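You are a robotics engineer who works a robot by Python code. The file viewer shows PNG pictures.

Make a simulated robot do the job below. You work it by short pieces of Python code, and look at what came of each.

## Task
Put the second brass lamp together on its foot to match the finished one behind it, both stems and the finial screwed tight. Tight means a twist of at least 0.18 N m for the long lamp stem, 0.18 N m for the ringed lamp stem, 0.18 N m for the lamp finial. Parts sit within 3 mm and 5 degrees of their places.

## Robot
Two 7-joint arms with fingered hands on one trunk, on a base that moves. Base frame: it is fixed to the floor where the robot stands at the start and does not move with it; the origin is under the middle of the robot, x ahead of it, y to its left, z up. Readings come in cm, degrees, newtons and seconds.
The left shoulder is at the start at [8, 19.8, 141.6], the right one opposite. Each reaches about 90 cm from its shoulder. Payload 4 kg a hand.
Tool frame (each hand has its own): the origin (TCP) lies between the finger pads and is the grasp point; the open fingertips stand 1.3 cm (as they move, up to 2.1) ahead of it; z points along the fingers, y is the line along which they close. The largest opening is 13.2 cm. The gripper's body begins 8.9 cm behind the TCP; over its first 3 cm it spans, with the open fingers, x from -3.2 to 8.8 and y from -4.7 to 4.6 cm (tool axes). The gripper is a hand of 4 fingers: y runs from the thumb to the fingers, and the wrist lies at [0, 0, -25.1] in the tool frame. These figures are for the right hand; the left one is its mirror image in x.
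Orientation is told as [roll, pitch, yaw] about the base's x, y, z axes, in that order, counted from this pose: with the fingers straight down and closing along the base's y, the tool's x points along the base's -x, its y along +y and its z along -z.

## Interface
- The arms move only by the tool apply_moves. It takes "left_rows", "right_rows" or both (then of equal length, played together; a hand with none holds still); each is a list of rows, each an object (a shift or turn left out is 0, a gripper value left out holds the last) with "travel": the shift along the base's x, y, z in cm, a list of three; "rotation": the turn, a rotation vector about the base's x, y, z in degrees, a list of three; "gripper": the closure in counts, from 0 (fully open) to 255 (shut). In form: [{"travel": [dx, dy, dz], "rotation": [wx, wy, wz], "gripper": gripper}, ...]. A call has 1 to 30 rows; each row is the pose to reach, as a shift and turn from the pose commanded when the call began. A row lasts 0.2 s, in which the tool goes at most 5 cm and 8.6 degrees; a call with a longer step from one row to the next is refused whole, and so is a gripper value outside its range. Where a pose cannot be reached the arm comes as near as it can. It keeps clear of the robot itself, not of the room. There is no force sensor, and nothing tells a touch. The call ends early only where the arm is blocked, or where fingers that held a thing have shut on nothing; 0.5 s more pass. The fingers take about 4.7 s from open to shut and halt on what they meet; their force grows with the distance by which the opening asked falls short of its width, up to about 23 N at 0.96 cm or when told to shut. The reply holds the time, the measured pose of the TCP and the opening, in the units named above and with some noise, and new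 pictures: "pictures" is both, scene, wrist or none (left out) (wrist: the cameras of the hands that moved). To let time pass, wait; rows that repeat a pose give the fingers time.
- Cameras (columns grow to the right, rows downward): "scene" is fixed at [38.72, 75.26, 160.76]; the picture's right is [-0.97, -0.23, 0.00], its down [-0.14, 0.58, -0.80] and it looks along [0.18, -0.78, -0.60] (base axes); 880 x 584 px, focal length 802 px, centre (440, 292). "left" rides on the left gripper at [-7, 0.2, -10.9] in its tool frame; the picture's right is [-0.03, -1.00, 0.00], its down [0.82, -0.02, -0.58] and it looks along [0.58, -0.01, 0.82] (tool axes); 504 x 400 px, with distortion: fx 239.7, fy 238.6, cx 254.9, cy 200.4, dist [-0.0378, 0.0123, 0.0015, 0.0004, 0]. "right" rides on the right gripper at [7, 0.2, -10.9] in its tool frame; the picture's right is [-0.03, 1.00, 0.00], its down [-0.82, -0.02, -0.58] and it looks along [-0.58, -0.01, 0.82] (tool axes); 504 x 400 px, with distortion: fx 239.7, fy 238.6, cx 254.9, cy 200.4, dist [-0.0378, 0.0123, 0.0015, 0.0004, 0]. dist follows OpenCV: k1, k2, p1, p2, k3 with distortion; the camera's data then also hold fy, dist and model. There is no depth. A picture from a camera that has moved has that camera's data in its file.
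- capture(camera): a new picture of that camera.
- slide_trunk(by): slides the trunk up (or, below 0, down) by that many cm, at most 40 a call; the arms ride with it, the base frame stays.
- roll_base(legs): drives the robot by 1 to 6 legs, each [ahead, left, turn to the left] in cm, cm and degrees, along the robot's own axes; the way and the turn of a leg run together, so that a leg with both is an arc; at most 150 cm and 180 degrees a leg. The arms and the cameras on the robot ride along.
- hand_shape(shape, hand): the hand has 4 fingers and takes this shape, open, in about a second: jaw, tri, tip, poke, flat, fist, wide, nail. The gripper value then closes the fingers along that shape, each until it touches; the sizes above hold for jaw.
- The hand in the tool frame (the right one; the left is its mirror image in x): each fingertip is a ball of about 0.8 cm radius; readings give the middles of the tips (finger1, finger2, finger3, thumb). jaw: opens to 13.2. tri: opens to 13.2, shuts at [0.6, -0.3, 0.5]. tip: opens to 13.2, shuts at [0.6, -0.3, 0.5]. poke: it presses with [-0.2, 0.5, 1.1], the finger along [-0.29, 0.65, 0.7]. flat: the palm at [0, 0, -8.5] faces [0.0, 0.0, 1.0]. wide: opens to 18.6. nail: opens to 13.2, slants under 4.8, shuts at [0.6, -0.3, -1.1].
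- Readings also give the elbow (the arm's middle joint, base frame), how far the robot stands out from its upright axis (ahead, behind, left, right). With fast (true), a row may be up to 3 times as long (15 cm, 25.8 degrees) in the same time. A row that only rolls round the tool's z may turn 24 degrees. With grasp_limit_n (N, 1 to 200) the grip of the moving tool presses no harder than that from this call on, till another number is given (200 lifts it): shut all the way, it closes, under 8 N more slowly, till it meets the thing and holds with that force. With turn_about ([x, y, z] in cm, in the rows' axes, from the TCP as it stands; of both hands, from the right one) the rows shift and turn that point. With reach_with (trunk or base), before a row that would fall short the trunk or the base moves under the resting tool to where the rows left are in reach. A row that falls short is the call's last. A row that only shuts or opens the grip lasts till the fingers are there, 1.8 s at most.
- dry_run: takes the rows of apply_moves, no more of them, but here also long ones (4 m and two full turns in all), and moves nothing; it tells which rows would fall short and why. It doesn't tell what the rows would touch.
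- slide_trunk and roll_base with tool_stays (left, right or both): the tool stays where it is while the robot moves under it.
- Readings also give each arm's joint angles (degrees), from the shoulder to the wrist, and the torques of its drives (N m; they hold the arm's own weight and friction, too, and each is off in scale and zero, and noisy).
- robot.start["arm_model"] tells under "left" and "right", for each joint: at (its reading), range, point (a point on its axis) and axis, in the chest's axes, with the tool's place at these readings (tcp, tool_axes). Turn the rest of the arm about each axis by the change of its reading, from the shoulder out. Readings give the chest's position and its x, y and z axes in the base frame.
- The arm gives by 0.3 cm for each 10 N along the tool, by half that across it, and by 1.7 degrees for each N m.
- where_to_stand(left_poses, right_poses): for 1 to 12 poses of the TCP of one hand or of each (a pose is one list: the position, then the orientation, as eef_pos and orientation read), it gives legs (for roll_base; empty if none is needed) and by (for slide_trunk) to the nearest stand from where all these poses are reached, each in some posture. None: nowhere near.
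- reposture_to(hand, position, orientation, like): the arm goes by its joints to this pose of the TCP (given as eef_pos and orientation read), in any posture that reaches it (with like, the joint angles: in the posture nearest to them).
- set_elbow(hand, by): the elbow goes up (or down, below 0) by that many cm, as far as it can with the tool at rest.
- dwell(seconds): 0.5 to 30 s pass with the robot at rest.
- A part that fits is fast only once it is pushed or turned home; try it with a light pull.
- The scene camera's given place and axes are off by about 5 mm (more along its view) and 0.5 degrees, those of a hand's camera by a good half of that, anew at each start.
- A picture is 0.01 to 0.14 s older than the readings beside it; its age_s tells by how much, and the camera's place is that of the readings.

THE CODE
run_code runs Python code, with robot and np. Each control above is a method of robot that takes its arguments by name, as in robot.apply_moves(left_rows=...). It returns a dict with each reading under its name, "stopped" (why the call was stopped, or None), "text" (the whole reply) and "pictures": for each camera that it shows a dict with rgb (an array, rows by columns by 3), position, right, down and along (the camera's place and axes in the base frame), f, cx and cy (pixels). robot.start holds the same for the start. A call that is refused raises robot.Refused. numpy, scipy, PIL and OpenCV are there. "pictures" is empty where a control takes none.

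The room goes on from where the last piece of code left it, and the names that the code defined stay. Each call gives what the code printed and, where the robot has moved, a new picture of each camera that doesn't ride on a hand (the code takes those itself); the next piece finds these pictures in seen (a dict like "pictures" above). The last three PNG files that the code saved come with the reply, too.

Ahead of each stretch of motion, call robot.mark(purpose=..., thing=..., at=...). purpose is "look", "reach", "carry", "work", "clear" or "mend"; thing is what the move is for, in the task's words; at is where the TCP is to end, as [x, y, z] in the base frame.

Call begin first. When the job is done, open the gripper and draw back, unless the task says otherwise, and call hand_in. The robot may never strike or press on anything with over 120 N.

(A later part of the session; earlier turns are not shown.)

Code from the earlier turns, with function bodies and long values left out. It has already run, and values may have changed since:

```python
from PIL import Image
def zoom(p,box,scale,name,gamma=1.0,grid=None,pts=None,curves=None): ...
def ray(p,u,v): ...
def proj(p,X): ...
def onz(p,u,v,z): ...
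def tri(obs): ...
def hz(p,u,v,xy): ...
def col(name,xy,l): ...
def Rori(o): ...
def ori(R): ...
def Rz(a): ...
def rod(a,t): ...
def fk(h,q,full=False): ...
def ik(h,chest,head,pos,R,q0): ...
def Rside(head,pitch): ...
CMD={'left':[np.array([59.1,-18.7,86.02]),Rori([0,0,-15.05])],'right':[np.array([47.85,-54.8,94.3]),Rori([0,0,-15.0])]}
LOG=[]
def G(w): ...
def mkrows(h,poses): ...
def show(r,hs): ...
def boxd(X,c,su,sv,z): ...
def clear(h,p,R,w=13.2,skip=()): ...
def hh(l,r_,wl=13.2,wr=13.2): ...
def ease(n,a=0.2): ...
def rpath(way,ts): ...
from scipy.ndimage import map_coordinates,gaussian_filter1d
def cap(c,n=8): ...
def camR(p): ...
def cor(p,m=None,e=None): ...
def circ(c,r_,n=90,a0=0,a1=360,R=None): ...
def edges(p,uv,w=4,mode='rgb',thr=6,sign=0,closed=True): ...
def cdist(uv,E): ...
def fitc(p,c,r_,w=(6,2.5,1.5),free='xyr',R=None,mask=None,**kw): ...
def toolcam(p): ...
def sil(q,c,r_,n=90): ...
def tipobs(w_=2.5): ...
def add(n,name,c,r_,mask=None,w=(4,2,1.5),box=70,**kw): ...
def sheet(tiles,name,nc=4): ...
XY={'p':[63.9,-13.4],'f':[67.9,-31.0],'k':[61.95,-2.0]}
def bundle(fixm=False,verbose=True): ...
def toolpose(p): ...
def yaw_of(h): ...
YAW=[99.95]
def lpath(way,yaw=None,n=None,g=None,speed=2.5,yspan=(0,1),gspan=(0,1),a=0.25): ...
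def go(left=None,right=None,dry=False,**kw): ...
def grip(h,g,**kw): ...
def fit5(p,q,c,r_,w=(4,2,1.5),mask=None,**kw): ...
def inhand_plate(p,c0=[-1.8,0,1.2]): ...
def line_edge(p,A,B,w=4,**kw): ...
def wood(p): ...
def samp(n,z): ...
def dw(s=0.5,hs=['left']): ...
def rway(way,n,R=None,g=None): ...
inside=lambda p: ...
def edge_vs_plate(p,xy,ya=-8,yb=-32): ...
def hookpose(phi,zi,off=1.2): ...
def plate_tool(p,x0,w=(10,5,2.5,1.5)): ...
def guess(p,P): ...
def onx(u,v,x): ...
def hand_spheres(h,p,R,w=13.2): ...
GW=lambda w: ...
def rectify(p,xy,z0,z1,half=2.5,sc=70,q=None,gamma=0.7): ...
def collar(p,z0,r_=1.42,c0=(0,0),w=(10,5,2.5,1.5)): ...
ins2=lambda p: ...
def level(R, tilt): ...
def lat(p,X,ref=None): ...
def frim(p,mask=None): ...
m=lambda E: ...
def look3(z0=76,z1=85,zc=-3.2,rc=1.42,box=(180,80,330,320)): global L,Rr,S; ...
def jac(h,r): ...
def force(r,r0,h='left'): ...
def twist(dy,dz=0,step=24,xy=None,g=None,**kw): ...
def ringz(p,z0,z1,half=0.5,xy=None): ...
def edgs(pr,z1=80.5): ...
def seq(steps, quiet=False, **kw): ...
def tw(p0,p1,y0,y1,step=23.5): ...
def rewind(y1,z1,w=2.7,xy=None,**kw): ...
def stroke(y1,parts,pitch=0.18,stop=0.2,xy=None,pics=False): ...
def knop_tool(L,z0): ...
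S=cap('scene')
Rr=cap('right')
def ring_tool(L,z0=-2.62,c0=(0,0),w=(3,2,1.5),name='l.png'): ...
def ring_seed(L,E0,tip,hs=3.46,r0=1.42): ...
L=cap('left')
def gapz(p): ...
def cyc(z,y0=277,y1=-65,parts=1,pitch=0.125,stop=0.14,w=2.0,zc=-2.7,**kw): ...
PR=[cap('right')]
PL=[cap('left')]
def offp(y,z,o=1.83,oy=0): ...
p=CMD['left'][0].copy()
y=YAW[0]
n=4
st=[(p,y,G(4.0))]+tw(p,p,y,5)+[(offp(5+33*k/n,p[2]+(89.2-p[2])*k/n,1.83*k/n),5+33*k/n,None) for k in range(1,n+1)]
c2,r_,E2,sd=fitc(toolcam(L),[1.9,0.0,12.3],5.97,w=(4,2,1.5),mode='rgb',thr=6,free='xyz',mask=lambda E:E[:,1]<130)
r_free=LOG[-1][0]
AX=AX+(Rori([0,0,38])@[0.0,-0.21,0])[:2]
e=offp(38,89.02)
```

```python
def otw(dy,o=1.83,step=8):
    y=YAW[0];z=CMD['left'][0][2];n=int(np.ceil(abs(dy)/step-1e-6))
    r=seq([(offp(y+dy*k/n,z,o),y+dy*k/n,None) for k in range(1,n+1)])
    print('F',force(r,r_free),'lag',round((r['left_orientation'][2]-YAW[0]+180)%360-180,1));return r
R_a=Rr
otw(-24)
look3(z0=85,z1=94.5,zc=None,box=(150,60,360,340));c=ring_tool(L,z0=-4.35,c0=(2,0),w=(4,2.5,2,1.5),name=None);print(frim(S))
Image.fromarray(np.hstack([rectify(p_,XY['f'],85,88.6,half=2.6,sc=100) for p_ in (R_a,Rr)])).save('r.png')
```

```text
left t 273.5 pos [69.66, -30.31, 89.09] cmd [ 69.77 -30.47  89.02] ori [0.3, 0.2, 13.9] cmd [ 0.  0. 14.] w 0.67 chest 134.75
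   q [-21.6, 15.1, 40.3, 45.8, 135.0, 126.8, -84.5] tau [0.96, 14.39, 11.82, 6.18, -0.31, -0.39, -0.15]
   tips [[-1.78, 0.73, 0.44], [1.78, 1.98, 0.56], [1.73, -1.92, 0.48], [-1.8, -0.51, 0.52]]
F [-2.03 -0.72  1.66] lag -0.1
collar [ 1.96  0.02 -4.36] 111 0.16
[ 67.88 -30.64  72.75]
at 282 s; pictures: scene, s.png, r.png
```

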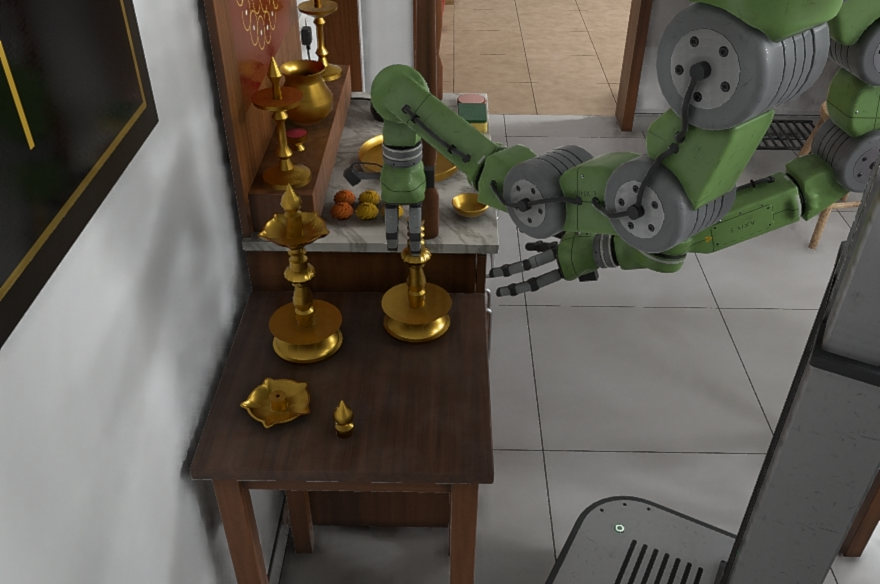

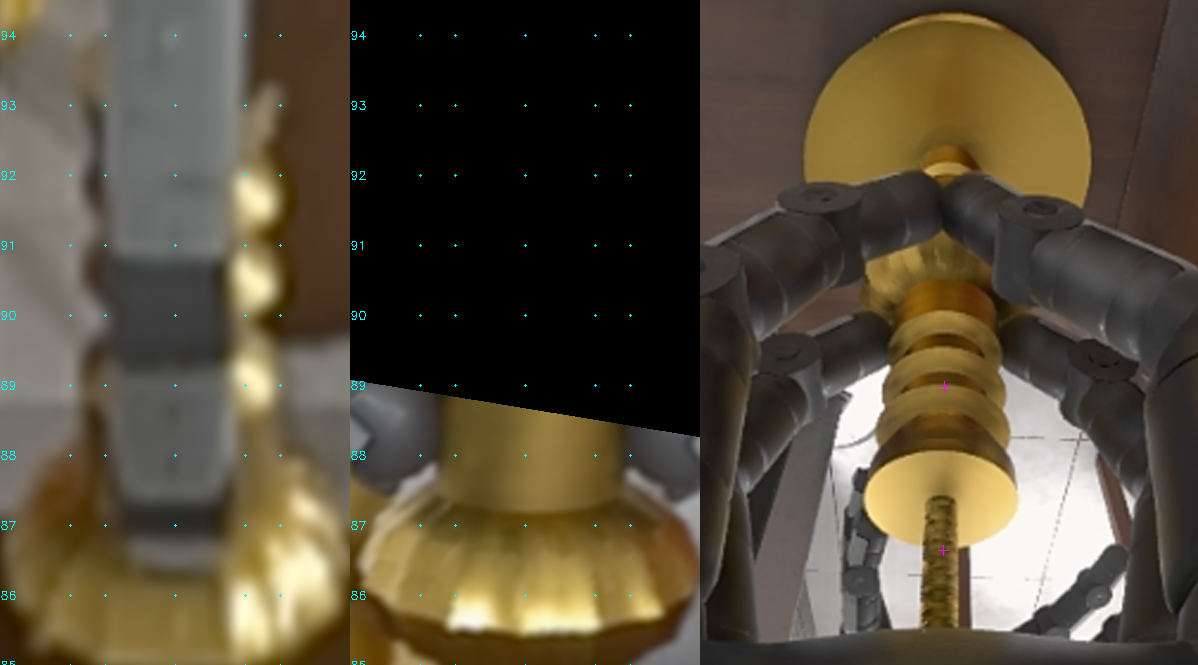

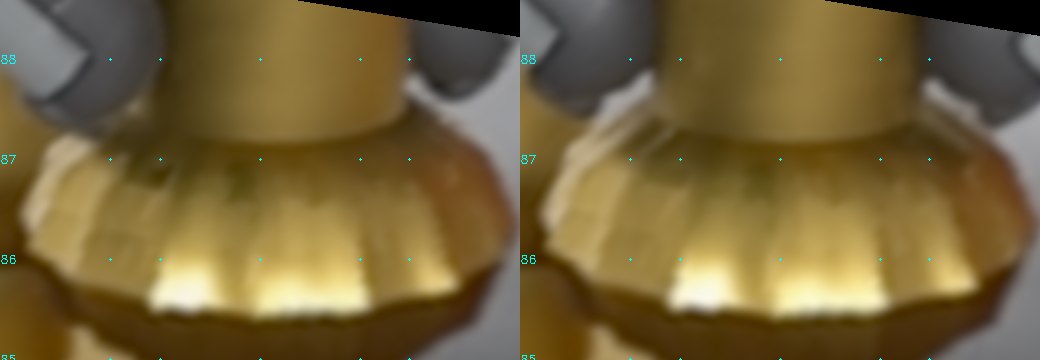

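```python
q=cor(toolcam(L))
P=np.array([[265,322],[272,245],[313,178],[390,125],[483,103],[568,120],[645,170],[697,240]])/5+[160,110]
A=[onz(q,u,v,0.8)[:2]-[-0.11,-0.18] for u,v in P];an=np.degrees(np.unwrap([np.arctan2(a[1],a[0]) for a in A]));print(np.diff(an),[np.hypot(*a).round(2) for a in A])
Image.fromarray(np.hstack([zoom(p_,(225,195,285,295),5,None,0.9) for p_ in PL])).save('l.png')
Image.fromarray(np.vstack([rectify(p_,XY['f'],85.2,87.9,half=2.6,sc=110) for p_ in PR])).save('r.png')
for p_ in PR+[R_a,Rr]: print(edgs(ringz(p_,85,88.3,half=0.6),88.3))
print(LOG[-1][0]['text'])
```

```text
[22.64 21.48 23.62 22.67 20.49 23.14 23.65] [np.float64(2.48), np.float64(2.49), np.float64(2.48), np.float64(2.47), np.float64(2.51), np.float64(2.48), np.float64(2.46), np.float64(2.51)]
[(87.27, -4.1), (87.01, 0.6), (86.62, 2.1), (86.31, 1.4), (85.85, 2.6), (85.51, -11.6)]
[(87.26, -4.0), (86.61, 2.4), (85.98, 2.3), (85.85, 2.3), (85.5, -11.2)]
[(87.23, -3.0), (86.61, 2.0), (85.93, 2.5), (85.5, -11.5)]
[(87.21, -3.4), (86.6, 2.1), (85.95, 2.7), (85.5, -11.7)]
[(88.21, 0.5), (87.19, -3.7), (86.57, 2.1), (85.9, 2.6), (85.48, -11.3)]
[(87.19, -2.8), (86.58, 1.8), (85.91, 2.6), (85.49, -11.5)]
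[(87.19, -2.7), (86.85, 0.8), (86.57, 1.6), (85.89, 2.6), (85.49, -11.0)]
[(87.2, -2.7), (86.91, 0.8), (86.58, 1.4), (85.93, 2.6), (85.49, -11.4)]
time_s: 273.5
left_eef_pos: [69.66, -30.31, 89.09]
left_orientation: [0.3, 0.2, 13.9]
left_gripper_width: 0.67
left_shape: jaw
left_fingertips: [[-1.78, 0.73, 0.44], [1.78, 1.98, 0.56], [1.73, -1.92, 0.48], [-1.8, -0.51, 0.52]]
left_joint angles: [-21.6, 15.1, 40.3, 45.8, 135.0, 126.8, -84.5]
left_joint torques: [0.96, 14.39, 11.82, 6.18, -0.31, -0.39, -0.15]
left_elbow: [45.08, -12.08, 111.84]
right_eef_pos: [52.4, -38.08, 83.72]
right_orientation: [-0.2, 68.2, 169.7]
right_gripper_width: 13.16
right_shape: jaw
right_fingertips: [[1.85, 7.38, 0.6], [-1.84, 7.42, 0.44], [-1.81, -7.33, 0.45], [1.77, -7.43, 0.49]]
right_joint angles: [-36.8, -49.4, 27.2, 92.1, 89.7, 34.6, -5.7]
right_joint torques: [1.35, -2.27, 4.47, 7.44, -0.55, -0.22, -0.25]
right_elbow: [4.06, -44.09, 106.98]
left joints allow a turn about the tool's z of: [90.0, -260.0]
trunk travel left (down, up): [-75.6, 8.4]
robot x, y, heading: [15.99, -17.19, -15.0]
stands out: [64.1, 27.5, 28.4, 36.6]
chest position: [15.99, -17.14, 134.75]
chest axes: [[0.9657, -0.2596, -0.0011], [0.2596, 0.9657, 0.001], [0.0008, -0.0013, 1.0]]
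at 282 s; pictures: l.png, r.png
```

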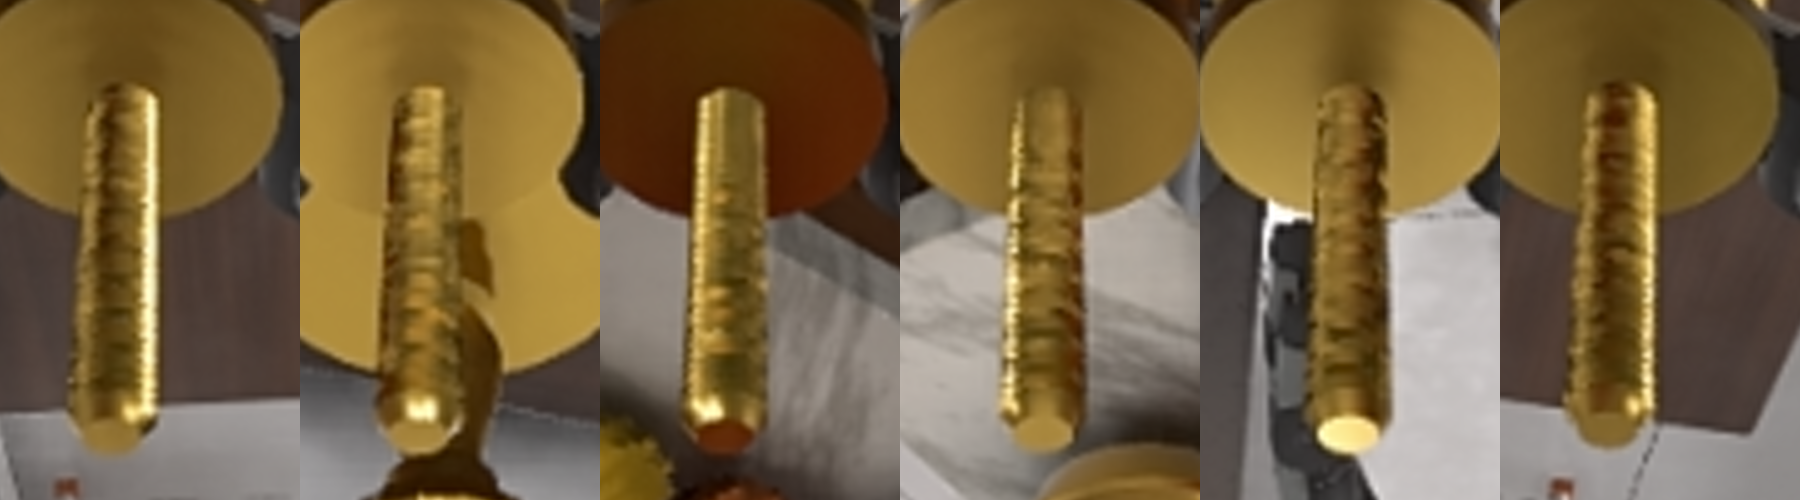

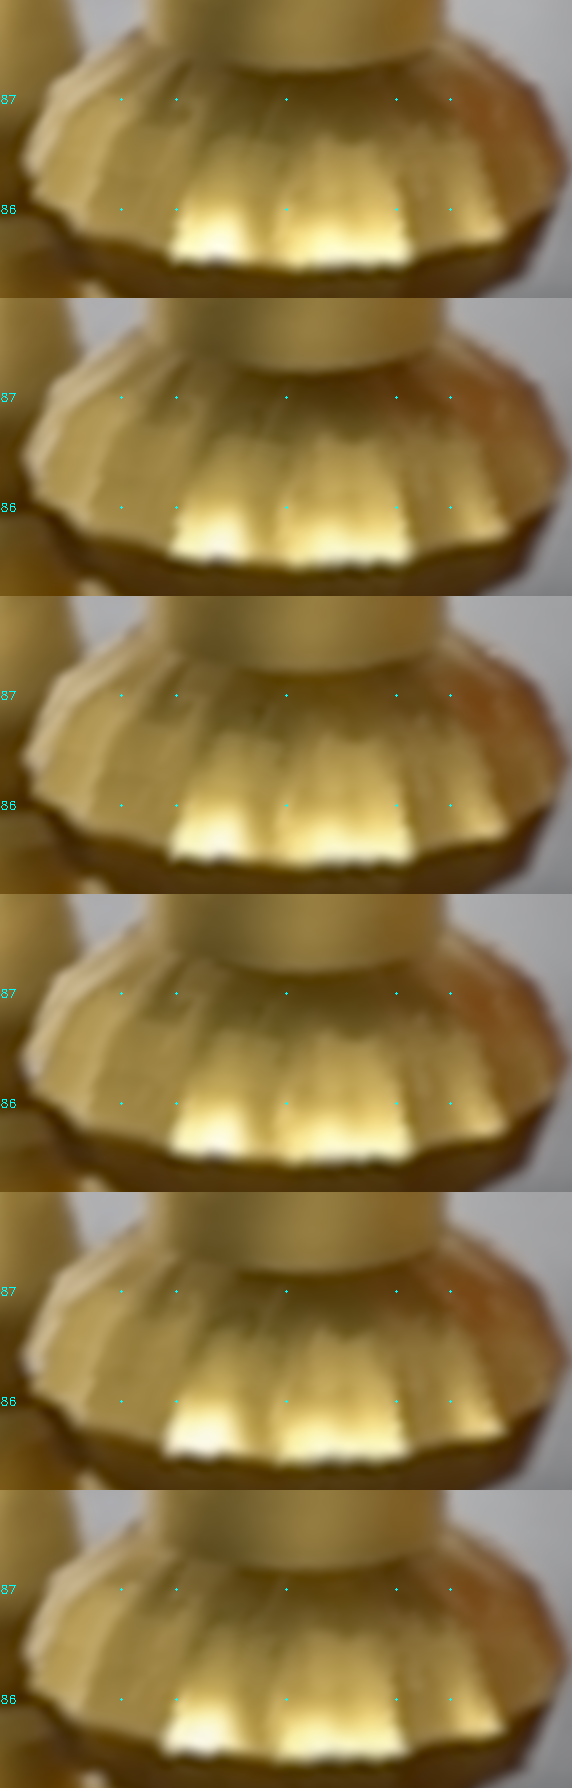

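```python
for i in range(2): r=dw(0.5)
print(robot.start['text'][:3000])
```

```text
left t 284.9 pos [69.7, -30.29, 89.1] cmd [ 69.77 -30.47  89.02] ori [0.3, 0.2, 14.0] cmd [ 0.  0. 14.] w 0.73 chest 134.75
   q [-21.5, 15.1, 40.3, 45.9, 135.0, 126.8, -84.4] tau [0.71, 14.48, 12.48, 5.97, -0.47, -0.42, -0.16]
   tips [[-1.78, 0.73, 0.44], [1.78, 1.98, 0.56], [1.73, -1.92, 0.48], [-1.84, -0.55, 0.46]]
left t 285.6 pos [69.7, -30.29, 89.1] cmd [ 69.77 -30.47  89.02] ori [0.3, 0.2, 14.0] cmd [ 0.  0. 14.] w 0.72 chest 134.75
   q [-21.5, 15.1, 40.3, 45.9, 135.0, 126.8, -84.4] tau [1.03, 14.27, 12.61, 5.93, -0.49, -0.46, -0.14]
   tips [[-1.78, 0.73, 0.44], [1.78, 1.98, 0.56], [1.73, -1.92, 0.48], [-1.84, -0.55, 0.46]]
time_s: 0.0
left_eef_pos: [37.68, 9.59, 92.96]
left_orientation: [0.0, 0.1, 0.0]
left_gripper_width: 13.19
left_shape: jaw
left_fingertips: [[-1.87, 7.45, 0.47], [1.81, 7.39, 0.59], [1.86, -7.41, 0.43], [-1.75, -7.36, 0.45]]
left_joint angles: [-18.9, -27.3, 46.2, 89.6, 126.7, 139.0, -124.4]
left_joint torques: [-0.05, 5.27, 9.96, 6.21, -0.01, -0.05, -0.07]
left_elbow: [9.66, 19.38, 111.87]
right_eef_pos: [36.08, -28.22, 101.29]
right_orientation: [0.0, 0.0, 0.0]
right_gripper_width: 13.17
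right_shape: jaw
right_fingertips: [[1.85, 7.38, 0.6], [-1.84, 7.42, 0.44], [-1.76, -7.35, 0.45], [1.77, -7.43, 0.49]]
right_joint angles: [16.9, -40.4, 69.7, 87.6, 109.8, 159.6, 2.9]
right_joint torques: [1.21, 3.66, 9.52, 7.02, -0.11, -0.08, -0.25]
right_elbow: [8.27, -19.91, 115.96]
trunk travel left (down, up): [-82.5, 1.5]
robot x, y, heading: [0.15, 0.01, 0.2]
stands out: [47.1, 27.5, 29.1, 36.6]
chest position: [0.14, -0.02, 141.61]
chest axes: [[1.0, 0.0, -0.001], [0.0, 1.0, 0.0003], [0.001, -0.0003, 1.0]]
at 286 s; pictures: scene
```

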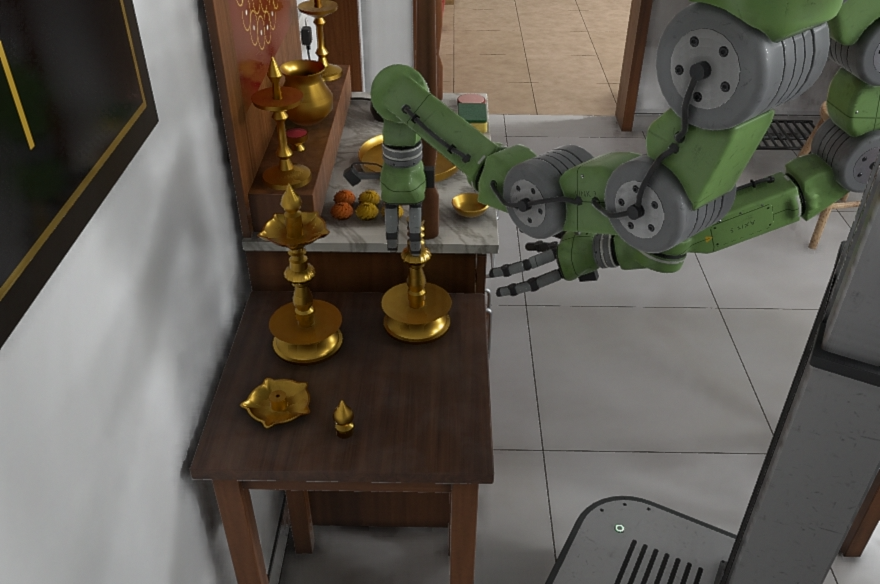

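```python
def twist_at(r,o=(1.8,0,0.5),t0=(0.0,-0.07,-0.075),h='left'):
    J=jac(h,r);R=Rori(r[h+'_orientation']);d=R@np.array(o)/100
    A=[]
    for w in ([1,0,0,0,0,0],[0,1,0,0,0,0],[0,0,0,0,0,1]):
        w=np.array(w,float);w[3:]+=np.cross(d,w[:3]);A.append(J[4:]@w)
    x=np.linalg.solve(np.array(A).T,np.array(r[h+'_joint torques'][4:])-t0)
    return x  # force x,y and twist that the hand puts on the part
for r,_ in LOG[-5:]: print(r['time_s'],twist_at(r).round(3))
for r,_ in LOG[-40:-5]: print(r['time_s'],round(r['left_orientation'][2]),twist_at(r,(0,0,0.5)).round(3),r['left_gripper_width'])
```

```text
269.6 [ 0.17 -0.33 -0.  ]
272.4 [-0.96  1.67  0.01]
273.5 [ 1.18  0.73 -0.07]
284.9 [ 1.17  1.54 -0.06]
285.6 [ 1.41  1.44 -0.05]
186.1 173 [-6.24  2.31 -0.07] 0.77
187.4 92 [-2.11  4.46 -0.04] 0.77
188.7 12 [ 2.07  0.44 -0.4 ] 0.52
189.2 12 [ 2.15 -0.97 -0.39] 0.41
190.4 11 [-0.49  0.54 -0.01] 3.65
194.8 10 [ 0.47 -0.1   0.04] 5.44
196.9 10 [-0.34 -1.98 -0.04] 2.98
198.0 10 [-0.42  0.18 -0.01] 2.99
201.5 10 [ 0.27 -0.54  0.04] 2.99
202.6 10 [ 0.21 -1.07  0.03] 2.99
204.1 10 [ 0.23 -1.46  0.07] 2.99
205.5 10 [-0.09  0.12  0.01] 5.45
210.3 135 [-0.02  0.17  0.01] 3.19
212.4 135 [0.24 0.02 0.01] 0.03
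213.6 135 [-0.32  0.28 -0.01] 1.62
215.1 135 [-0.11  0.07  0.01] 0.01
216.0 135 [-0.82  0.54 -0.07] 0.01
220.6 -100 [-0.59  0.59 -0.09] 0.01
221.7 -88 [0.06 1.06 0.04] 0.01
223.6 107 [-2.85  0.08 -0.04] 0.01
225.4 -58 [-5.76  3.58 -0.07] 0.01
230.9 -83 [ 0.03 -0.3   0.01] 0.01
234.4 -66 [-2.55  1.6   0.01] 0.01
240.4 -83 [0.42 0.32 0.03] 0.01
244.2 -66 [-3.18  2.66 -0.07] 0.01
249.7 -83 [0.47 0.79 0.04] 0.01
251.1 163 [-3.46  1.32 -0.01] 0.01
252.5 49 [-2.74  3.42 -0.04] 0.01
254.0 -66 [-2.15  2.28 -0.04] 0.01
260.1 -84 [-2.47  3.86 -0.04] 0.01
261.7 -152 [-2.59  1.15 -0.07] 0.01
262.8 140 [-5.12  2.23 -0.06] 0.01
264.1 71 [-3.25  2.57 -0.07] 0.01
265.0 3 [-3.08  0.16 -0.12] 0.01
266.2 -66 [-4.39  1.23 -0.09] 0.01
at 286 s; pictures: none, as the robot has not moved
```

```python
from scipy.ndimage import gaussian_filter
def topface(p,c,r_=1.5,sc=100,gain=12):
    q=cor(toolcam(p));xs,ys=np.meshgrid(np.arange(-r_,r_,1/sc),np.arange(-r_,r_,1/sc),indexing='ij')
    uv=proj(q,np.stack([xs.ravel()+c[0],-ys.ravel()+c[1],np.full(xs.size,c[2])],1))
    g=map_coordinates(p['rgb'][...,:2].mean(2),[uv[:,1],uv[:,0]],order=3).reshape(xs.shape)
    m=(np.hypot(xs,ys)<1.3)&~((np.abs(ys)<0.45)&(xs>-0.45))
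    b=gaussian_filter(g*m,12)/np.maximum(gaussian_filter(m*1.,12),1e-3)
    return np.clip(128+gain*(g-b)*m*128/np.maximum(b,20),0,255).astype(np.uint8)
cs=[collar(p_,-2.75,1.42,c0=(0.11,0),w=(4,2.5,2,1.5))[0] for p_ in PL]
Image.fromarray(np.hstack([topface(p_,c) for p_,c in zip(PL,cs)])).save('l.png')
for p_,c in zip(PL,cs):
    c2=fitc(toolcam(p_),[c[0],c[1],13.8],5.97,w=(4,2,1.5),mode='rgb',thr=6,free='xyz',mask=lambda E:E[:,1]<130)[0];print(c2,c2[2]-c[2])
```

```text
collar [ 0.06  0.16 -2.82] 114 0.16
collar [ 0.16  0.13 -2.75] 104 0.19
collar [ 0.21  0.08 -2.71] 102 0.23
collar [ 0.16 -0.06 -2.71] 106 0.23
collar [ 0.15 -0.11 -2.72] 105 0.19
collar [ 0.09  0.18 -2.75] 113 0.17
[-0.09  0.12 13.7 ] 16.524432564250212
[ 0.01  0.09 13.78] 16.5336366692145
[-0.    0.09 13.78] 16.492438274220532
[-0.08 -0.11 13.76] 16.472380875567783
[-0.07 -0.15 13.7 ] 16.41386530459203
[-0.04  0.11 13.69] 16.43784732432513
at 286 s; pictures: l.png
```

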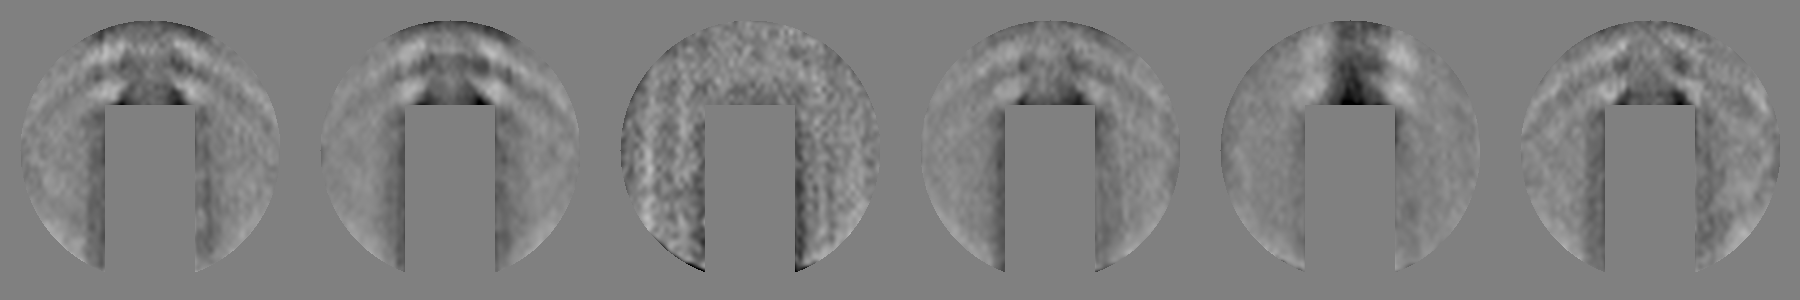

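```python
R_a=Rr
r=otw(-40);print(twist_at(r))
Rr=cap('right',2);L=cap('left',2)
Image.fromarray(np.hstack([rectify(p_,XY['f'],85,88.6,half=2.6,sc=100) for p_ in (R_a,Rr)])).save('r.png')
c=ring_tool(L,z0=-4.35,c0=(2,0),w=(4,2.5,2,1.5))
```

```text
left t 289.2 pos [69.55, -31.61, 88.96] cmd [ 69.64 -31.72  89.02] ori [0.3, 0.4, -26.1] cmd [  0.   0. -26.] w 0.71 chest 134.75
   q [-22.8, 15.9, 43.4, 39.8, 136.9, 123.4, -121.2] tau [0.16, 15.14, 12.87, 6.14, -0.17, -0.14, -0.16]
   tips [[-1.78, 0.73, 0.44], [1.78, 1.98, 0.56], [1.73, -1.92, 0.48], [-1.84, -0.55, 0.46]]
F [-0.56 -0.12 -0.49] lag -0.1
[ 0.04  0.88 -0.07]
collar [ 1.98 -0.01 -4.4 ] 106 0.21
at 291 s; pictures: scene, r.png, l.png
```

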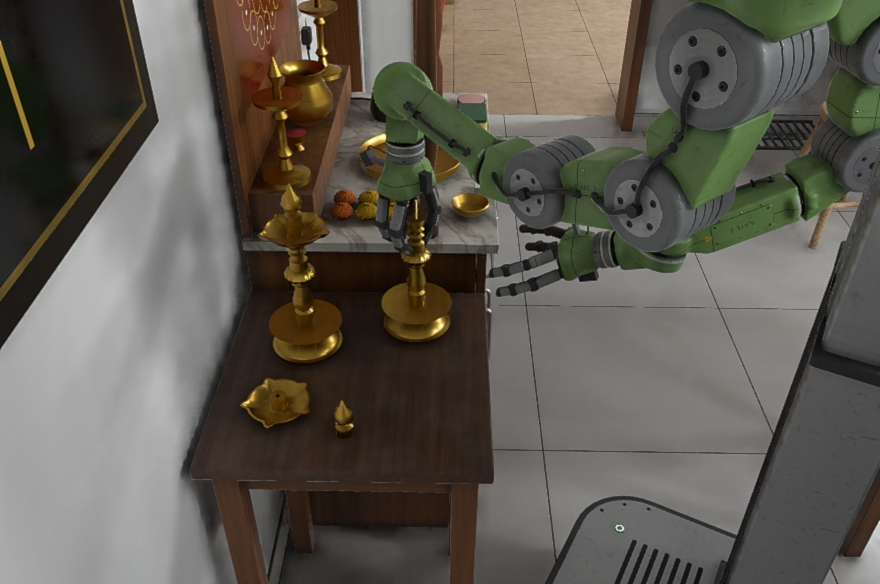

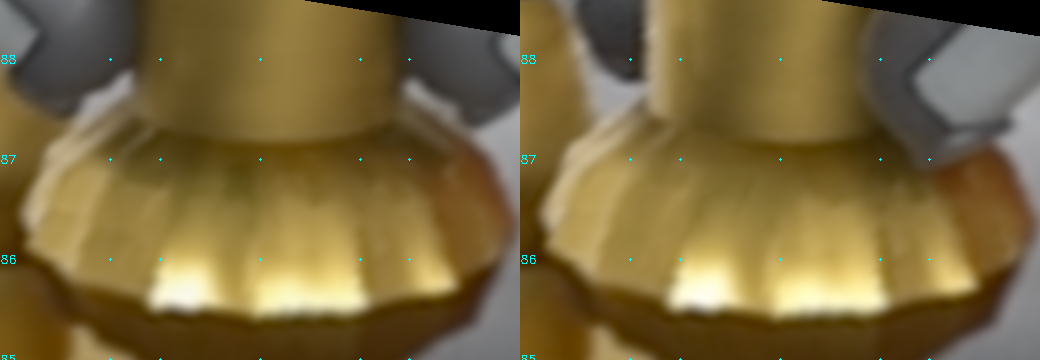

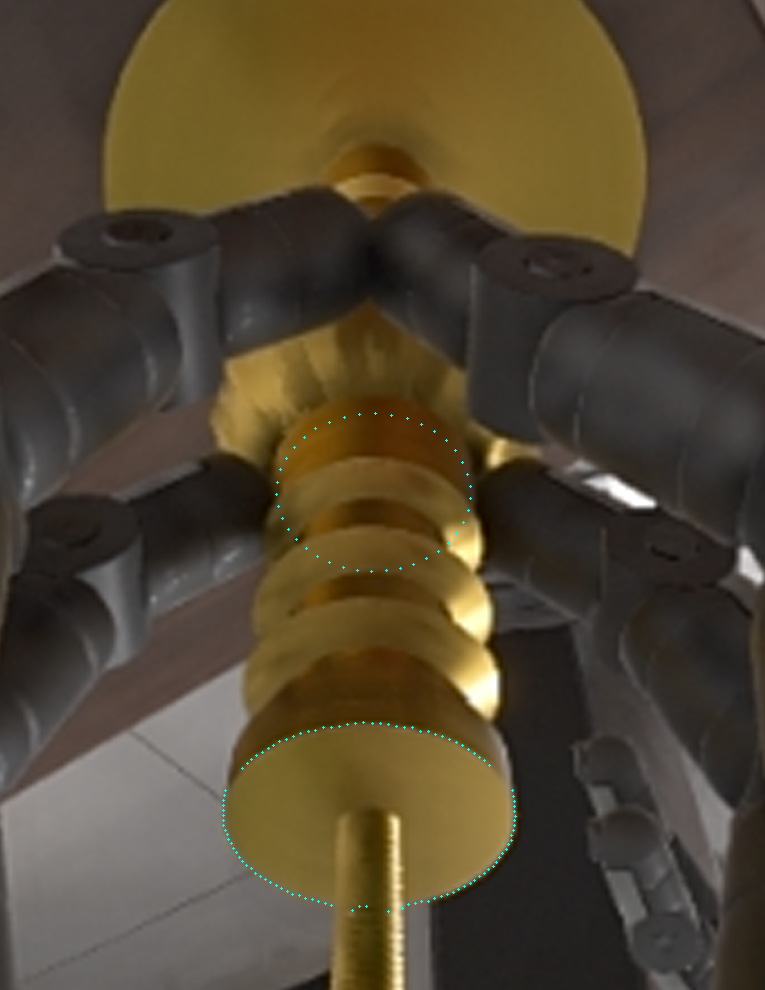

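```python
last=None
for r,_ in LOG:
    T=np.array(r['left_fingertips'])
    if last is not None and np.abs(T-last).max()<0.12: continue
    last=T
    extra=[l for l in r['text'].split('\n') if not any(l.startswith(s) for s in ('time_s','left_','right_','trunk','robot x','stands','chest','left joints','right joints'))]
    print(r['time_s'],r['left_shape'],'w',r['left_gripper_width'],'z',r['left_eef_pos'][2],'y',T[:,1],'z',T[:,2],'tx',T[3,0],extra if extra else '')
```

```text
2.64 z 74.0 y [ 2.09  2.03 -2.07 -2.11] z [0.52 0.51 0.49 0.51] tx -1.8 
14.1 jaw w 0.0 z 74.04 y [ 0.64  0.74 -0.71 -0.6 ] z [0.64 0.58 0.5  0.6 ] tx -1.83 
15.2 jaw w 0.0 z 75.76 y [ 0.45  0.57 -0.57 -0.43] z [0.52 0.4  0.46 0.47] tx -1.78 
17.5 jaw w 3.71 z 74.07 y [ 2.53  2.54 -2.67 -2.64] z [0.51 0.41 0.45 0.49] tx -1.8 
19.6 jaw w 1.9 z 73.75 y [ 1.62  0.61 -0.54 -1.95] z [0.53 0.3  0.33 0.55] tx -1.75 
20.8 jaw w 0.16 z 75.45 y [ 0.63  0.67 -0.71 -1.11] z [0.47 0.53 0.61 0.42] tx -1.9 ['stopped in row 3 (left hand): the held thing left the tool; the commanded pose is now the measured one']
21.3 jaw w 0.0 z 75.48 y [ 0.61  0.68 -0.56 -0.72] z [0.6  0.53 0.61 0.61] tx -1.86 
22.2 tri w 12.48 z 75.48 y [ 7.2   6.99 -7.03 -7.21] z [0.61 0.73 0.75 0.59] tx -1.9 
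24.6 tri w 3.48 z 75.47 y [ 2.59  2.59 -2.57 -2.62] z [0.55 0.57 0.54 0.48] tx -1.86 
25.9 tri w 2.1 z 73.73 y [ 1.69  1.76 -1.58 -1.73] z [0.49 0.54 0.63 0.46] tx -1.89 
27.2 tri w 0.0 z 73.75 y [ 0.58  0.38 -0.38 -0.63] z [0.51 0.3  0.39 0.46] tx -1.85 
28.3 tri w 0.0 z 74.38 y [ 0.15  0.55 -0.22 -0.49] z [0.44 0.5  0.44 0.45] tx -1.93 
29.4 tri w 1.24 z 75.5 y [ 1.37  1.35 -1.28 -1.43] z [0.59 0.53 0.54 0.52] tx -1.96 
30.3 jaw w 12.33 z 75.49 y [ 7.27  7.29 -7.3  -7.25] z [0.58 0.56 0.62 0.61] tx -1.95 
31.7 jaw w 12.18 z 73.54 y [ 6.3   6.28 -6.36 -6.34] z [0.84 0.85 0.81 0.77] tx -1.9 
32.6 jaw w 8.9 z 73.99 y [ 4.43  4.37 -3.49 -4.95] z [0.81 0.93 0.89 0.78] tx -1.78 
33.4 jaw w 1.61 z 73.87 y [ 0.63  0.88 -0.84 -1.29] z [0.14 0.23 0.16 0.28] tx -1.91 ['stopped in row 3 (left hand): the held thing left the tool; the commanded pose is now the measured one']
35.2 jaw w 3.53 z 76.24 y [ 2.56  2.57 -2.62 -2.59] z [0.56 0.45 0.47 0.59] tx -1.97 
39.1 jaw w 12.36 z 75.25 y [ 6.99  7.01 -6.9  -6.97] z [0.6  0.65 0.49 0.48] tx -1.88 
42.4 jaw w 11.03 z 73.4 y [ 6.16  6.22 -6.38 -6.32] z [0.64 0.67 0.43 0.61] tx -1.93 
44.0 jaw w 10.28 z 74.01 y [ 5.47  5.52 -5.69 -5.73] z [0.57 0.63 0.56 0.59] tx -1.8 
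45.3 jaw w 12.54 z 74.07 y [ 7.14  7.04 -7.16 -7.18] z [0.55 0.47 0.5  0.47] tx -1.78 
48.3 jaw w 10.81 z 73.24 y [ 6.25  6.26 -6.31 -6.34] z [0.51 0.49 0.53 0.58] tx -1.87 
50.4 jaw w 10.1 z 74.13 y [ 5.19  5.12 -5.35 -5.39] z [0.65 0.7  0.71 0.67] tx -1.87 
52.4 jaw w 12.41 z 74.07 y [ 6.99  7.1  -7.03 -6.97] z [0.53 0.46 0.47 0.5 ] tx -1.81 
72.4 jaw w 12.4 z 72.74 y [ 7.11  7.1  -7.01 -7.07] z [0.5  0.46 0.5  0.52] tx -1.78 
74.3 jaw w 10.63 z 73.01 y [ 5.59  6.31 -6.41 -5.91] z [0.46 0.52 0.47 0.57] tx -1.86 
76.0 jaw w 7.89 z 73.51 y [ 3.6   4.85 -5.49 -4.65] z [0.49 0.56 0.66 0.64] tx -1.95 
80.1 jaw w 12.63 z 73.35 y [ 7.14  7.19 -7.41 -7.09] z [0.45 0.52 0.57 0.58] tx -1.78 
81.0 wide w 18.53 z 73.34 y [ 10.16  10.22 -10.24 -10.07] z [-1.22 -1.2  -1.22 -1.47] tx -1.8 
83.0 wide w 13.01 z 73.85 y [ 7.16  7.23 -7.29 -7.34] z [0.5  0.47 0.49 0.59] tx -1.8 
83.9 nail w 13.17 z 73.86 y [ 7.41  7.39 -7.39 -7.42] z [0.58 0.49 0.46 0.49] tx -1.79 
87.8 nail w 9.46 z 74.53 y [ 5.49  5.64 -5.47 -5.47] z [0.52 0.52 0.49 0.55] tx -1.83 
88.7 jaw w 12.88 z 74.53 y [ 7.41  7.45 -7.48 -7.3 ] z [0.54 0.47 0.55 0.56] tx -1.83 
89.8 jaw w 12.18 z 73.23 y [ 7.01  7.14 -7.   -6.96] z [0.49 0.51 0.5  0.47] tx -1.74 
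91.1 jaw w 10.34 z 74.02 y [ 5.19  5.13 -5.52 -5.91] z [0.69 0.7  0.64 0.59] tx -1.92 
92.0 jaw w 9.86 z 74.44 y [ 5.59  5.64 -5.61 -5.94] z [0.63 0.57 0.62 0.62] tx -1.78 
95.8 jaw w 3.96 z 76.72 y [ 2.72  2.63 -2.79 -2.79] z [0.51 0.51 0.56 0.54] tx -1.89 
97.8 jaw w 0.6 z 76.74 y [ 1.06  0.79 -0.88 -0.81] z [0.49 0.37 0.52 0.39] tx -1.84 
102.3 jaw w 3.77 z 76.43 y [ 2.73  2.61 -2.59 -2.62] z [0.45 0.45 0.49 0.44] tx -1.85 
106.3 jaw w 12.67 z 74.63 y [ 7.09  7.09 -7.13 -7.09] z [0.56 0.62 0.56 0.59] tx -1.75 
112.4 jaw w 12.57 z 73.37 y [ 7.07  6.97 -7.16 -7.09] z [0.48 0.51 0.51 0.59] tx -1.75 
115.1 jaw w 12.61 z 73.7 y [ 7.07  7.15 -7.16 -7.09] z [0.48 0.59 0.51 0.59] tx -1.75 
118.2 jaw w 10.11 z 71.16 y [ 5.53  5.78 -5.51 -6.12] z [0.48 0.53 0.5  0.42] tx -1.91 
119.3 jaw w 9.96 z 71.85 y [ 5.51  5.78 -5.42 -6.06] z [0.5  0.53 0.54 0.55] tx -1.88 
122.4 jaw w 9.98 z 73.77 y [ 5.6   5.78 -5.28 -6.03] z [0.51 0.53 0.56 0.59] tx -1.94 
127.6 jaw w 10.0 z 78.85 y [ 5.6   5.78 -5.28 -5.98] z [0.51 0.53 0.56 0.65] tx -1.68 
132.4 jaw w 12.42 z 75.41 y [ 7.12  7.02 -7.01 -7.13] z [0.55 0.53 0.48 0.55] tx -1.92 
137.2 jaw w 3.52 z 76.11 y [ 2.61  2.66 -2.63 -2.6 ] z [0.46 0.55 0.57 0.51] tx -1.75 
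139.5 jaw w 0.73 z 76.32 y [ 1.16  0.8  -0.82 -1.08] z [0.54 0.54 0.49 0.35] tx -1.89 
142.7 jaw w 0.73 z 83.34 y [ 1.09  0.65 -0.7  -1.08] z [0.49 0.5  0.5  0.35] tx -1.89 
144.5 jaw w 0.74 z 82.64 y [ 1.13  0.8  -0.7  -1.08] z [0.48 0.34 0.5  0.35] tx -1.89 
146.2 jaw w 0.73 z 82.46 y [ 1.13  0.8  -0.88 -1.08] z [0.48 0.34 0.41 0.35] tx -1.89 
147.8 jaw w 0.76 z 82.46 y [ 1.13  0.8  -0.7  -1.03] z [0.48 0.34 0.46 0.36] tx -1.89 
153.6 jaw w 0.76 z 82.12 y [ 1.09  1.   -1.02 -0.9 ] z [0.54 0.48 0.42 0.47] tx -1.89 
155.4 jaw w 0.76 z 82.09 y [ 1.04  0.88 -1.02 -0.82] z [0.49 0.43 0.42 0.33] tx -1.94 
157.1 jaw w 0.71 z 81.99 y [ 0.99  0.88 -0.82 -0.79] z [0.53 0.43 0.38 0.49] tx -1.98 
162.8 jaw w 0.68 z 82.1 y [ 1.16  0.88 -0.82 -0.88] z [0.5  0.43 0.38 0.46] tx -1.91 
165.7 jaw w 0.64 z 82.03 y [ 0.98  0.83 -0.82 -0.85] z [0.46 0.38 0.38 0.43] tx -1.99 
173.4 jaw w 0.98 z 81.95 y [ 1.34  0.82 -0.66 -1.06] z [0.5  0.37 0.46 0.41] tx -1.93 
175.5 jaw w 0.84 z 81.89 y [ 1.31  0.69 -0.7  -1.06] z [0.42 0.39 0.45 0.41] tx -1.93 
177.6 jaw w 0.85 z 81.92 y [ 1.25  0.58 -0.7  -1.06] z [0.34 0.27 0.45 0.41] tx -1.93 
178.9 jaw w 0.87 z 81.82 y [ 1.25  0.84 -0.7  -1.06] z [0.34 0.43 0.45 0.41] tx -1.93 
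184.8 jaw w 0.72 z 81.87 y [ 1.34  0.84 -0.62 -1.09] z [0.51 0.43 0.42 0.56] tx -1.93 
186.1 jaw w 0.77 z 81.96 y [ 1.29  0.76 -0.62 -1.09] z [0.52 0.27 0.42 0.56] tx -1.93 
188.7 jaw w 0.52 z 81.6 y [ 1.17 -0.01 -1.02 -0.14] z [0.45 0.   0.46 0.13] tx -2.22 
190.4 jaw w 3.65 z 81.84 y [ 2.68  2.65 -2.63 -2.65] z [0.52 0.39 0.49 0.49] tx -1.78 
194.8 jaw w 5.44 z 74.02 y [ 3.45  3.51 -3.49 -3.46] z [0.53 0.53 0.47 0.53] tx -1.79 
196.9 jaw w 2.98 z 73.34 y [ 2.3   2.32 -2.27 -2.12] z [0.6  0.51 0.54 0.45] tx -1.87 
204.1 jaw w 2.99 z 86.59 y [ 2.31  2.18 -2.27 -2.12] z [0.52 0.39 0.54 0.45] tx -1.87 
205.5 jaw w 5.45 z 86.61 y [ 3.46  3.49 -3.44 -3.53] z [0.43 0.48 0.51 0.4 ] tx -1.95 
210.3 jaw w 3.19 z 74.92 y [ 2.35  2.42 -2.4  -2.4 ] z [0.47 0.53 0.51 0.46] tx -1.93 
212.4 jaw w 0.03 z 75.05 y [ 0.54  0.56 -0.53 -0.52] z [0.38 0.4  0.39 0.41] tx -1.92 
213.6 jaw w 1.62 z 75.04 y [ 1.63  1.7  -1.57 -1.58] z [0.54 0.5  0.41 0.54] tx -1.93 
215.1 jaw w 0.01 z 74.91 y [ 0.44  0.65 -0.52 -0.57] z [0.44 0.49 0.55 0.55] tx -1.92 
225.4 jaw w 0.01 z 90.94 y [ 0.63  0.6  -0.52 -0.38] z [0.53 0.58 0.55 0.32] tx -1.87 
230.9 jaw w 0.01 z 91.08 y [ 0.64  0.61 -0.52 -0.61] z [0.59 0.56 0.55 0.47] tx -1.86 
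234.4 jaw w 0.01 z 90.93 y [ 0.49  0.48 -0.52 -0.49] z [0.53 0.42 0.55 0.32] tx -1.87 
240.4 jaw w 0.01 z 91.09 y [ 0.54  0.62 -0.52 -0.47] z [0.57 0.49 0.55 0.5 ] tx -1.95 
249.7 jaw w 0.01 z 90.88 y [ 0.84  0.59 -0.62 -0.67] z [0.59 0.65 0.65 0.61] tx -1.69 
251.1 jaw w 0.01 z 90.75 y [ 0.76  0.5  -0.53 -0.35] z [0.52 0.56 0.4  0.49] tx -1.93 
252.5 jaw w 0.01 z 90.85 y [ 0.76  0.5  -0.47 -0.35] z [0.52 0.56 0.62 0.49] tx -1.93 
254.0 jaw w 0.01 z 90.68 y [ 0.76  0.5  -0.52 -0.35] z [0.52 0.56 0.48 0.49] tx -1.93 
260.1 jaw w 0.01 z 90.72 y [ 0.57  0.5  -0.52 -0.44] z [0.43 0.56 0.48 0.32] tx -1.88 
262.8 jaw w 0.01 z 90.73 y [ 0.58  0.37 -0.52 -0.48] z [0.31 0.51 0.48 0.44] tx -1.8 
264.1 jaw w 0.01 z 90.79 y [ 0.58  0.37 -0.52 -0.36] z [0.31 0.51 0.48 0.44] tx -1.91 
266.2 jaw w 0.01 z 90.66 y [ 0.57  0.37 -0.52 -0.35] z [0.52 0.51 0.48 0.44] tx -1.91 
269.6 jaw w 4.16 z 89.3 y [ 2.81  2.77 -2.77 -2.82] z [0.4  0.45 0.49 0.48] tx -1.82 
272.4 jaw w 0.51 z 89.07 y [ 0.73  1.96 -1.89 -0.51] z [0.44 0.44 0.46 0.52] tx -1.8 
273.5 jaw w 0.67 z 89.09 y [ 0.73  1.98 -1.92 -0.51] z [0.44 0.56 0.48 0.52] tx -1.8
at 291 s; pictures: none, as the robot has not moved
```

```python
p=CMD['left'][0].copy();y=YAW[0];n=6;y1=22
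st=[(p,y,G(4.0))]+[(offp(y+(y1-y)*s,89.02,1.83-3.7*s),y+(y1-y)*s,None) for s in np.arange(1,n+1)/n]
print([clear('left',a,Rori([0,0,b]),4.0,skip=('lstud',)) for a,b,_ in st])
seq(st);r_free=LOG[-1][0];print(twist_at(r_free))
L=cap('left');c=ring_tool(L,z0=-4.35,c0=(-1.7,0),w=(4,2.5,2,1.5))
c2,r_,E2,sd=fitc(toolcam(L),[-1.9,0.0,12.1],5.97,w=(4,2,1.5),mode='rgb',thr=6,free='xyz',mask=lambda E:E[:,1]<125);print(c2,len(E2),sd)
```

```text
[('knop', np.float64(0.1)), ('knop', np.float64(0.1)), ('knop', np.float64(0.1)), ('knop', np.float64(0.2)), ('knop', np.float64(0.1)), ('knop', np.float64(0.1)), ('knop', np.float64(0.1))]
left t 295.2 pos [66.21, -31.45, 89.06] cmd [ 66.27 -31.62  89.02] ori [0.3, -0.1, 21.9] cmd [ 0.  0. 22.] w 4.1 chest 134.75
   q [-25.1, 9.9, 42.6, 51.0, 132.7, 130.3, -75.1] tau [-0.32, 13.74, 12.35, 6.23, -0.1, 0.01, -0.1]
   tips [[-1.83, 2.78, 0.47], [1.78, 2.83, 0.48], [1.75, -2.77, 0.51], [-1.69, -2.78, 0.47]]
[-0.55  1.02 -0.  ]
collar [-1.75  0.13 -4.37] 108 0.19
[-1.91  0.1  12.09] 78 0.13447637381594113
at 295 s; pictures: scene, l.png
```

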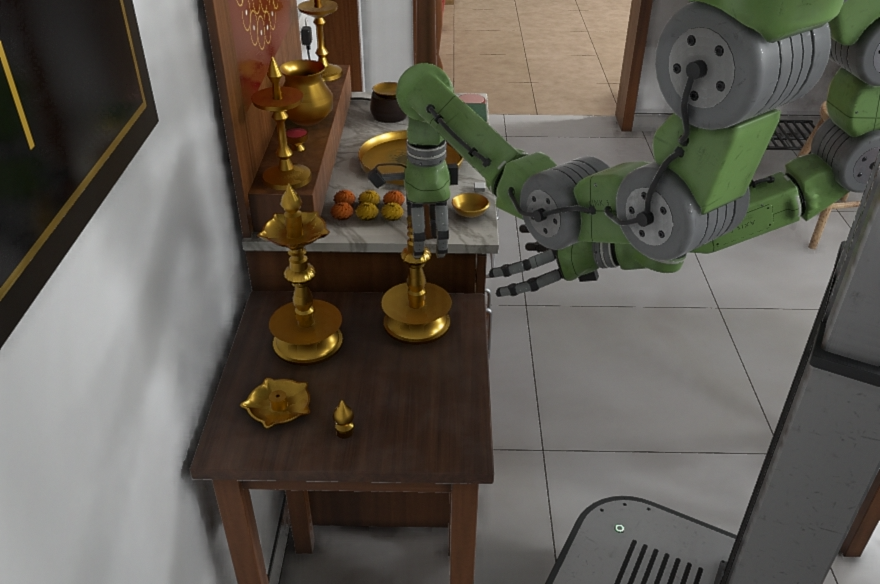

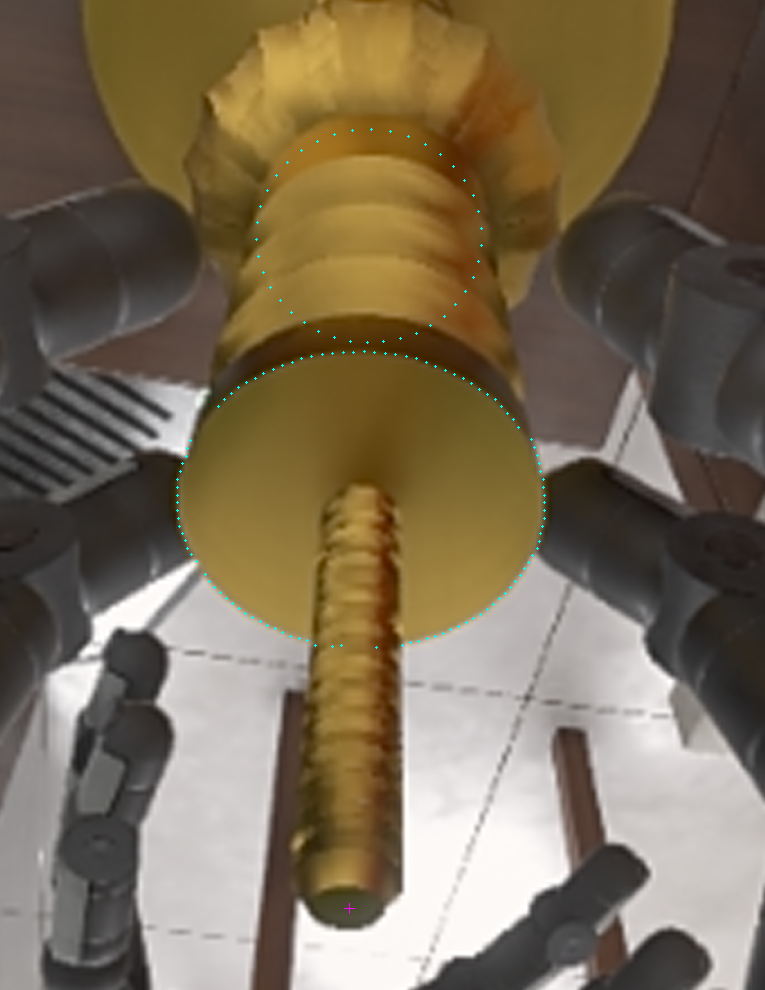

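```python
AX=AX+(Rori([0,0,22])@[-0.04,0.1,0])[:2];print(AX)
e=offp(22,89.02,-1.87)
r=seq([(e,22,G(3.4)),(e,22,255)],grasp_limit_n=200);print(twist_at(r,(-1.8,0,0.5)))
r=dw(0.8);print(twist_at(r,(-1.8,0,0.5)))
L=cap('left',2);c=ring_tool(L,z0=-4.35,c0=(-1.7,0),w=(4,2.5,2,1.5))
```

```text
[ 68.   -30.81]
left t 297.9 pos [66.19, -31.36, 89.02] cmd [ 66.27 -31.51  89.02] ori [0.3, 0.0, 21.8] cmd [ 0.  0. 22.] w 1.61 chest 134.75
   q [-25.0, 9.7, 42.7, 51.0, 132.7, 130.4, -75.4] tau [-0.11, 14.3, 13.16, 6.47, -0.09, -0.17, -0.18]
   tips [[-1.79, 1.82, 0.31], [1.78, 0.55, 0.56], [1.88, -0.48, 0.42], [-1.87, -1.71, 0.43]]
[ 0.15  0.47 -0.11]
left t 298.7 pos [66.19, -31.36, 89.02] cmd [ 66.27 -31.51  89.02] ori [0.3, 0.0, 21.8] cmd [ 0.  0. 22.] w 1.61 chest 134.75
   q [-25.0, 9.7, 42.7, 51.0, 132.7, 130.4, -75.4] tau [-0.12, 14.55, 13.23, 6.72, -0.12, -0.26, -0.16]
   tips [[-1.79, 1.82, 0.31], [1.78, 0.55, 0.56], [1.88, -0.48, 0.42], [-1.87, -1.71, 0.43]]
[ 0.64  0.19 -0.08]
collar [-1.7   0.03 -4.37] 110 0.24
at 299 s; pictures: scene, l.png
```

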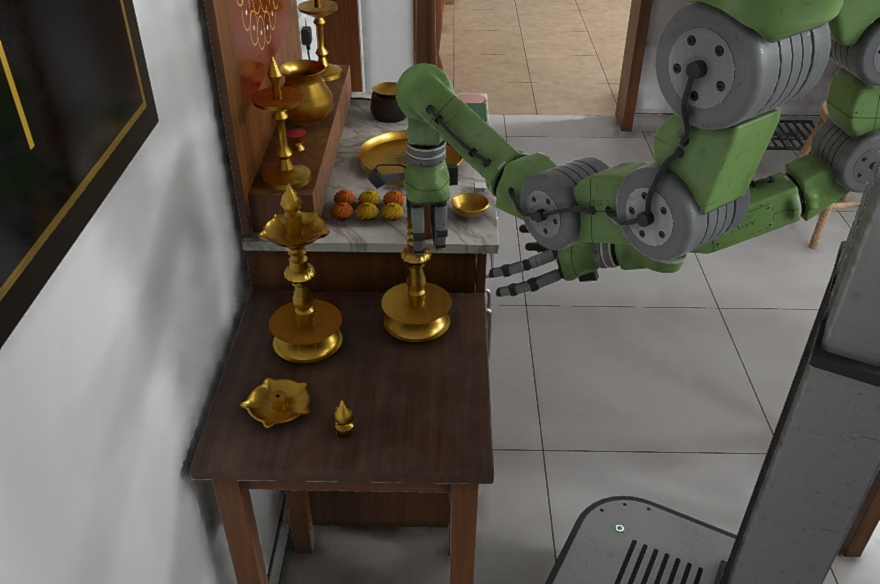

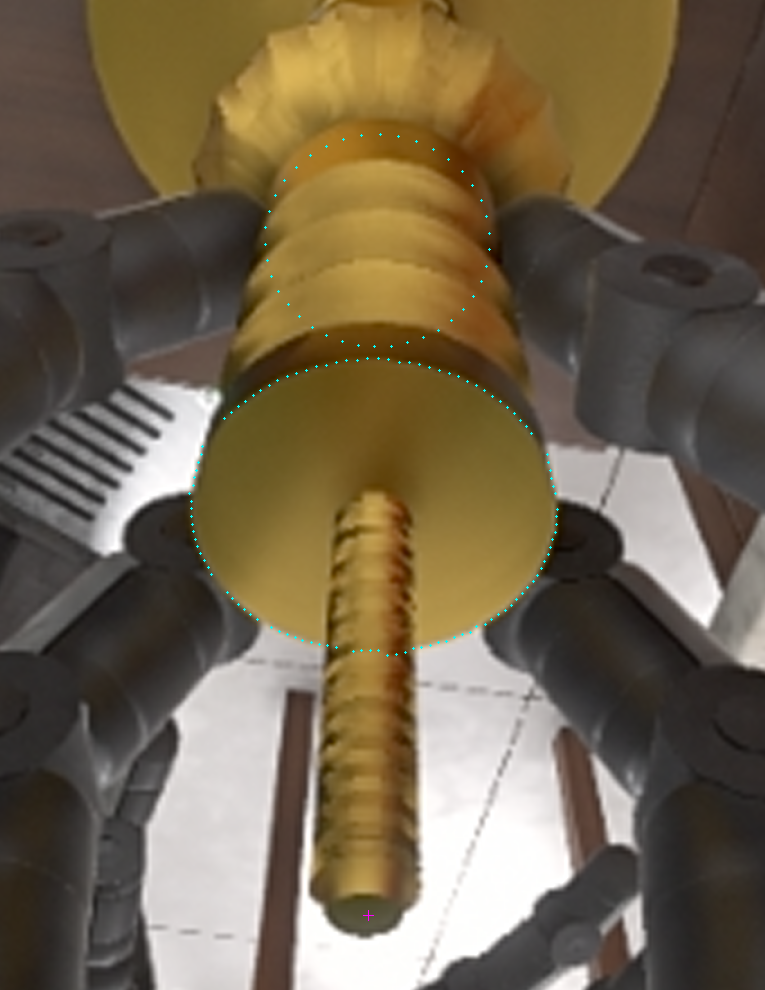

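```python
R_a=cap('right',4)
r=otw(-30,o=-1.87,step=7.5);print(twist_at(r,(-1.8,0,0.5)))
Rr=cap('right',4);L=cap('left',2);print(frim(cap('scene',2)))
Image.fromarray(np.hstack([rectify(p_,XY['f'],85,88.6,half=2.6,sc=100) for p_ in (R_a,Rr)])).save('r.png')
c=ring_tool(L,z0=-4.35,c0=(-1.7,0),w=(4,2.5,2,1.5))
```

```text
left t 299.9 pos [66.04, -30.44, 89.07] cmd [ 66.15 -30.55  89.02] ori [0.3, 0.1, -8.0] cmd [ 0.  0. -8.] w 1.62 chest 134.75
   q [-24.4, 6.1, 48.2, 48.5, 133.3, 129.2, -105.2] tau [-0.55, 12.35, 12.83, 6.25, -0.05, 0.37, -0.34]
   tips [[-1.79, 1.82, 0.31], [1.78, 0.55, 0.56], [1.88, -0.48, 0.42], [-1.99, -1.84, 0.38]]
F [ 4.52 -3.52 -3.64] lag 0.0
[-2.98  3.01 -0.31]
[ 67.88 -30.64  72.75]
collar [-1.77  0.   -4.36] 107 0.2
at 300 s; pictures: scene, r.png, l.png
```

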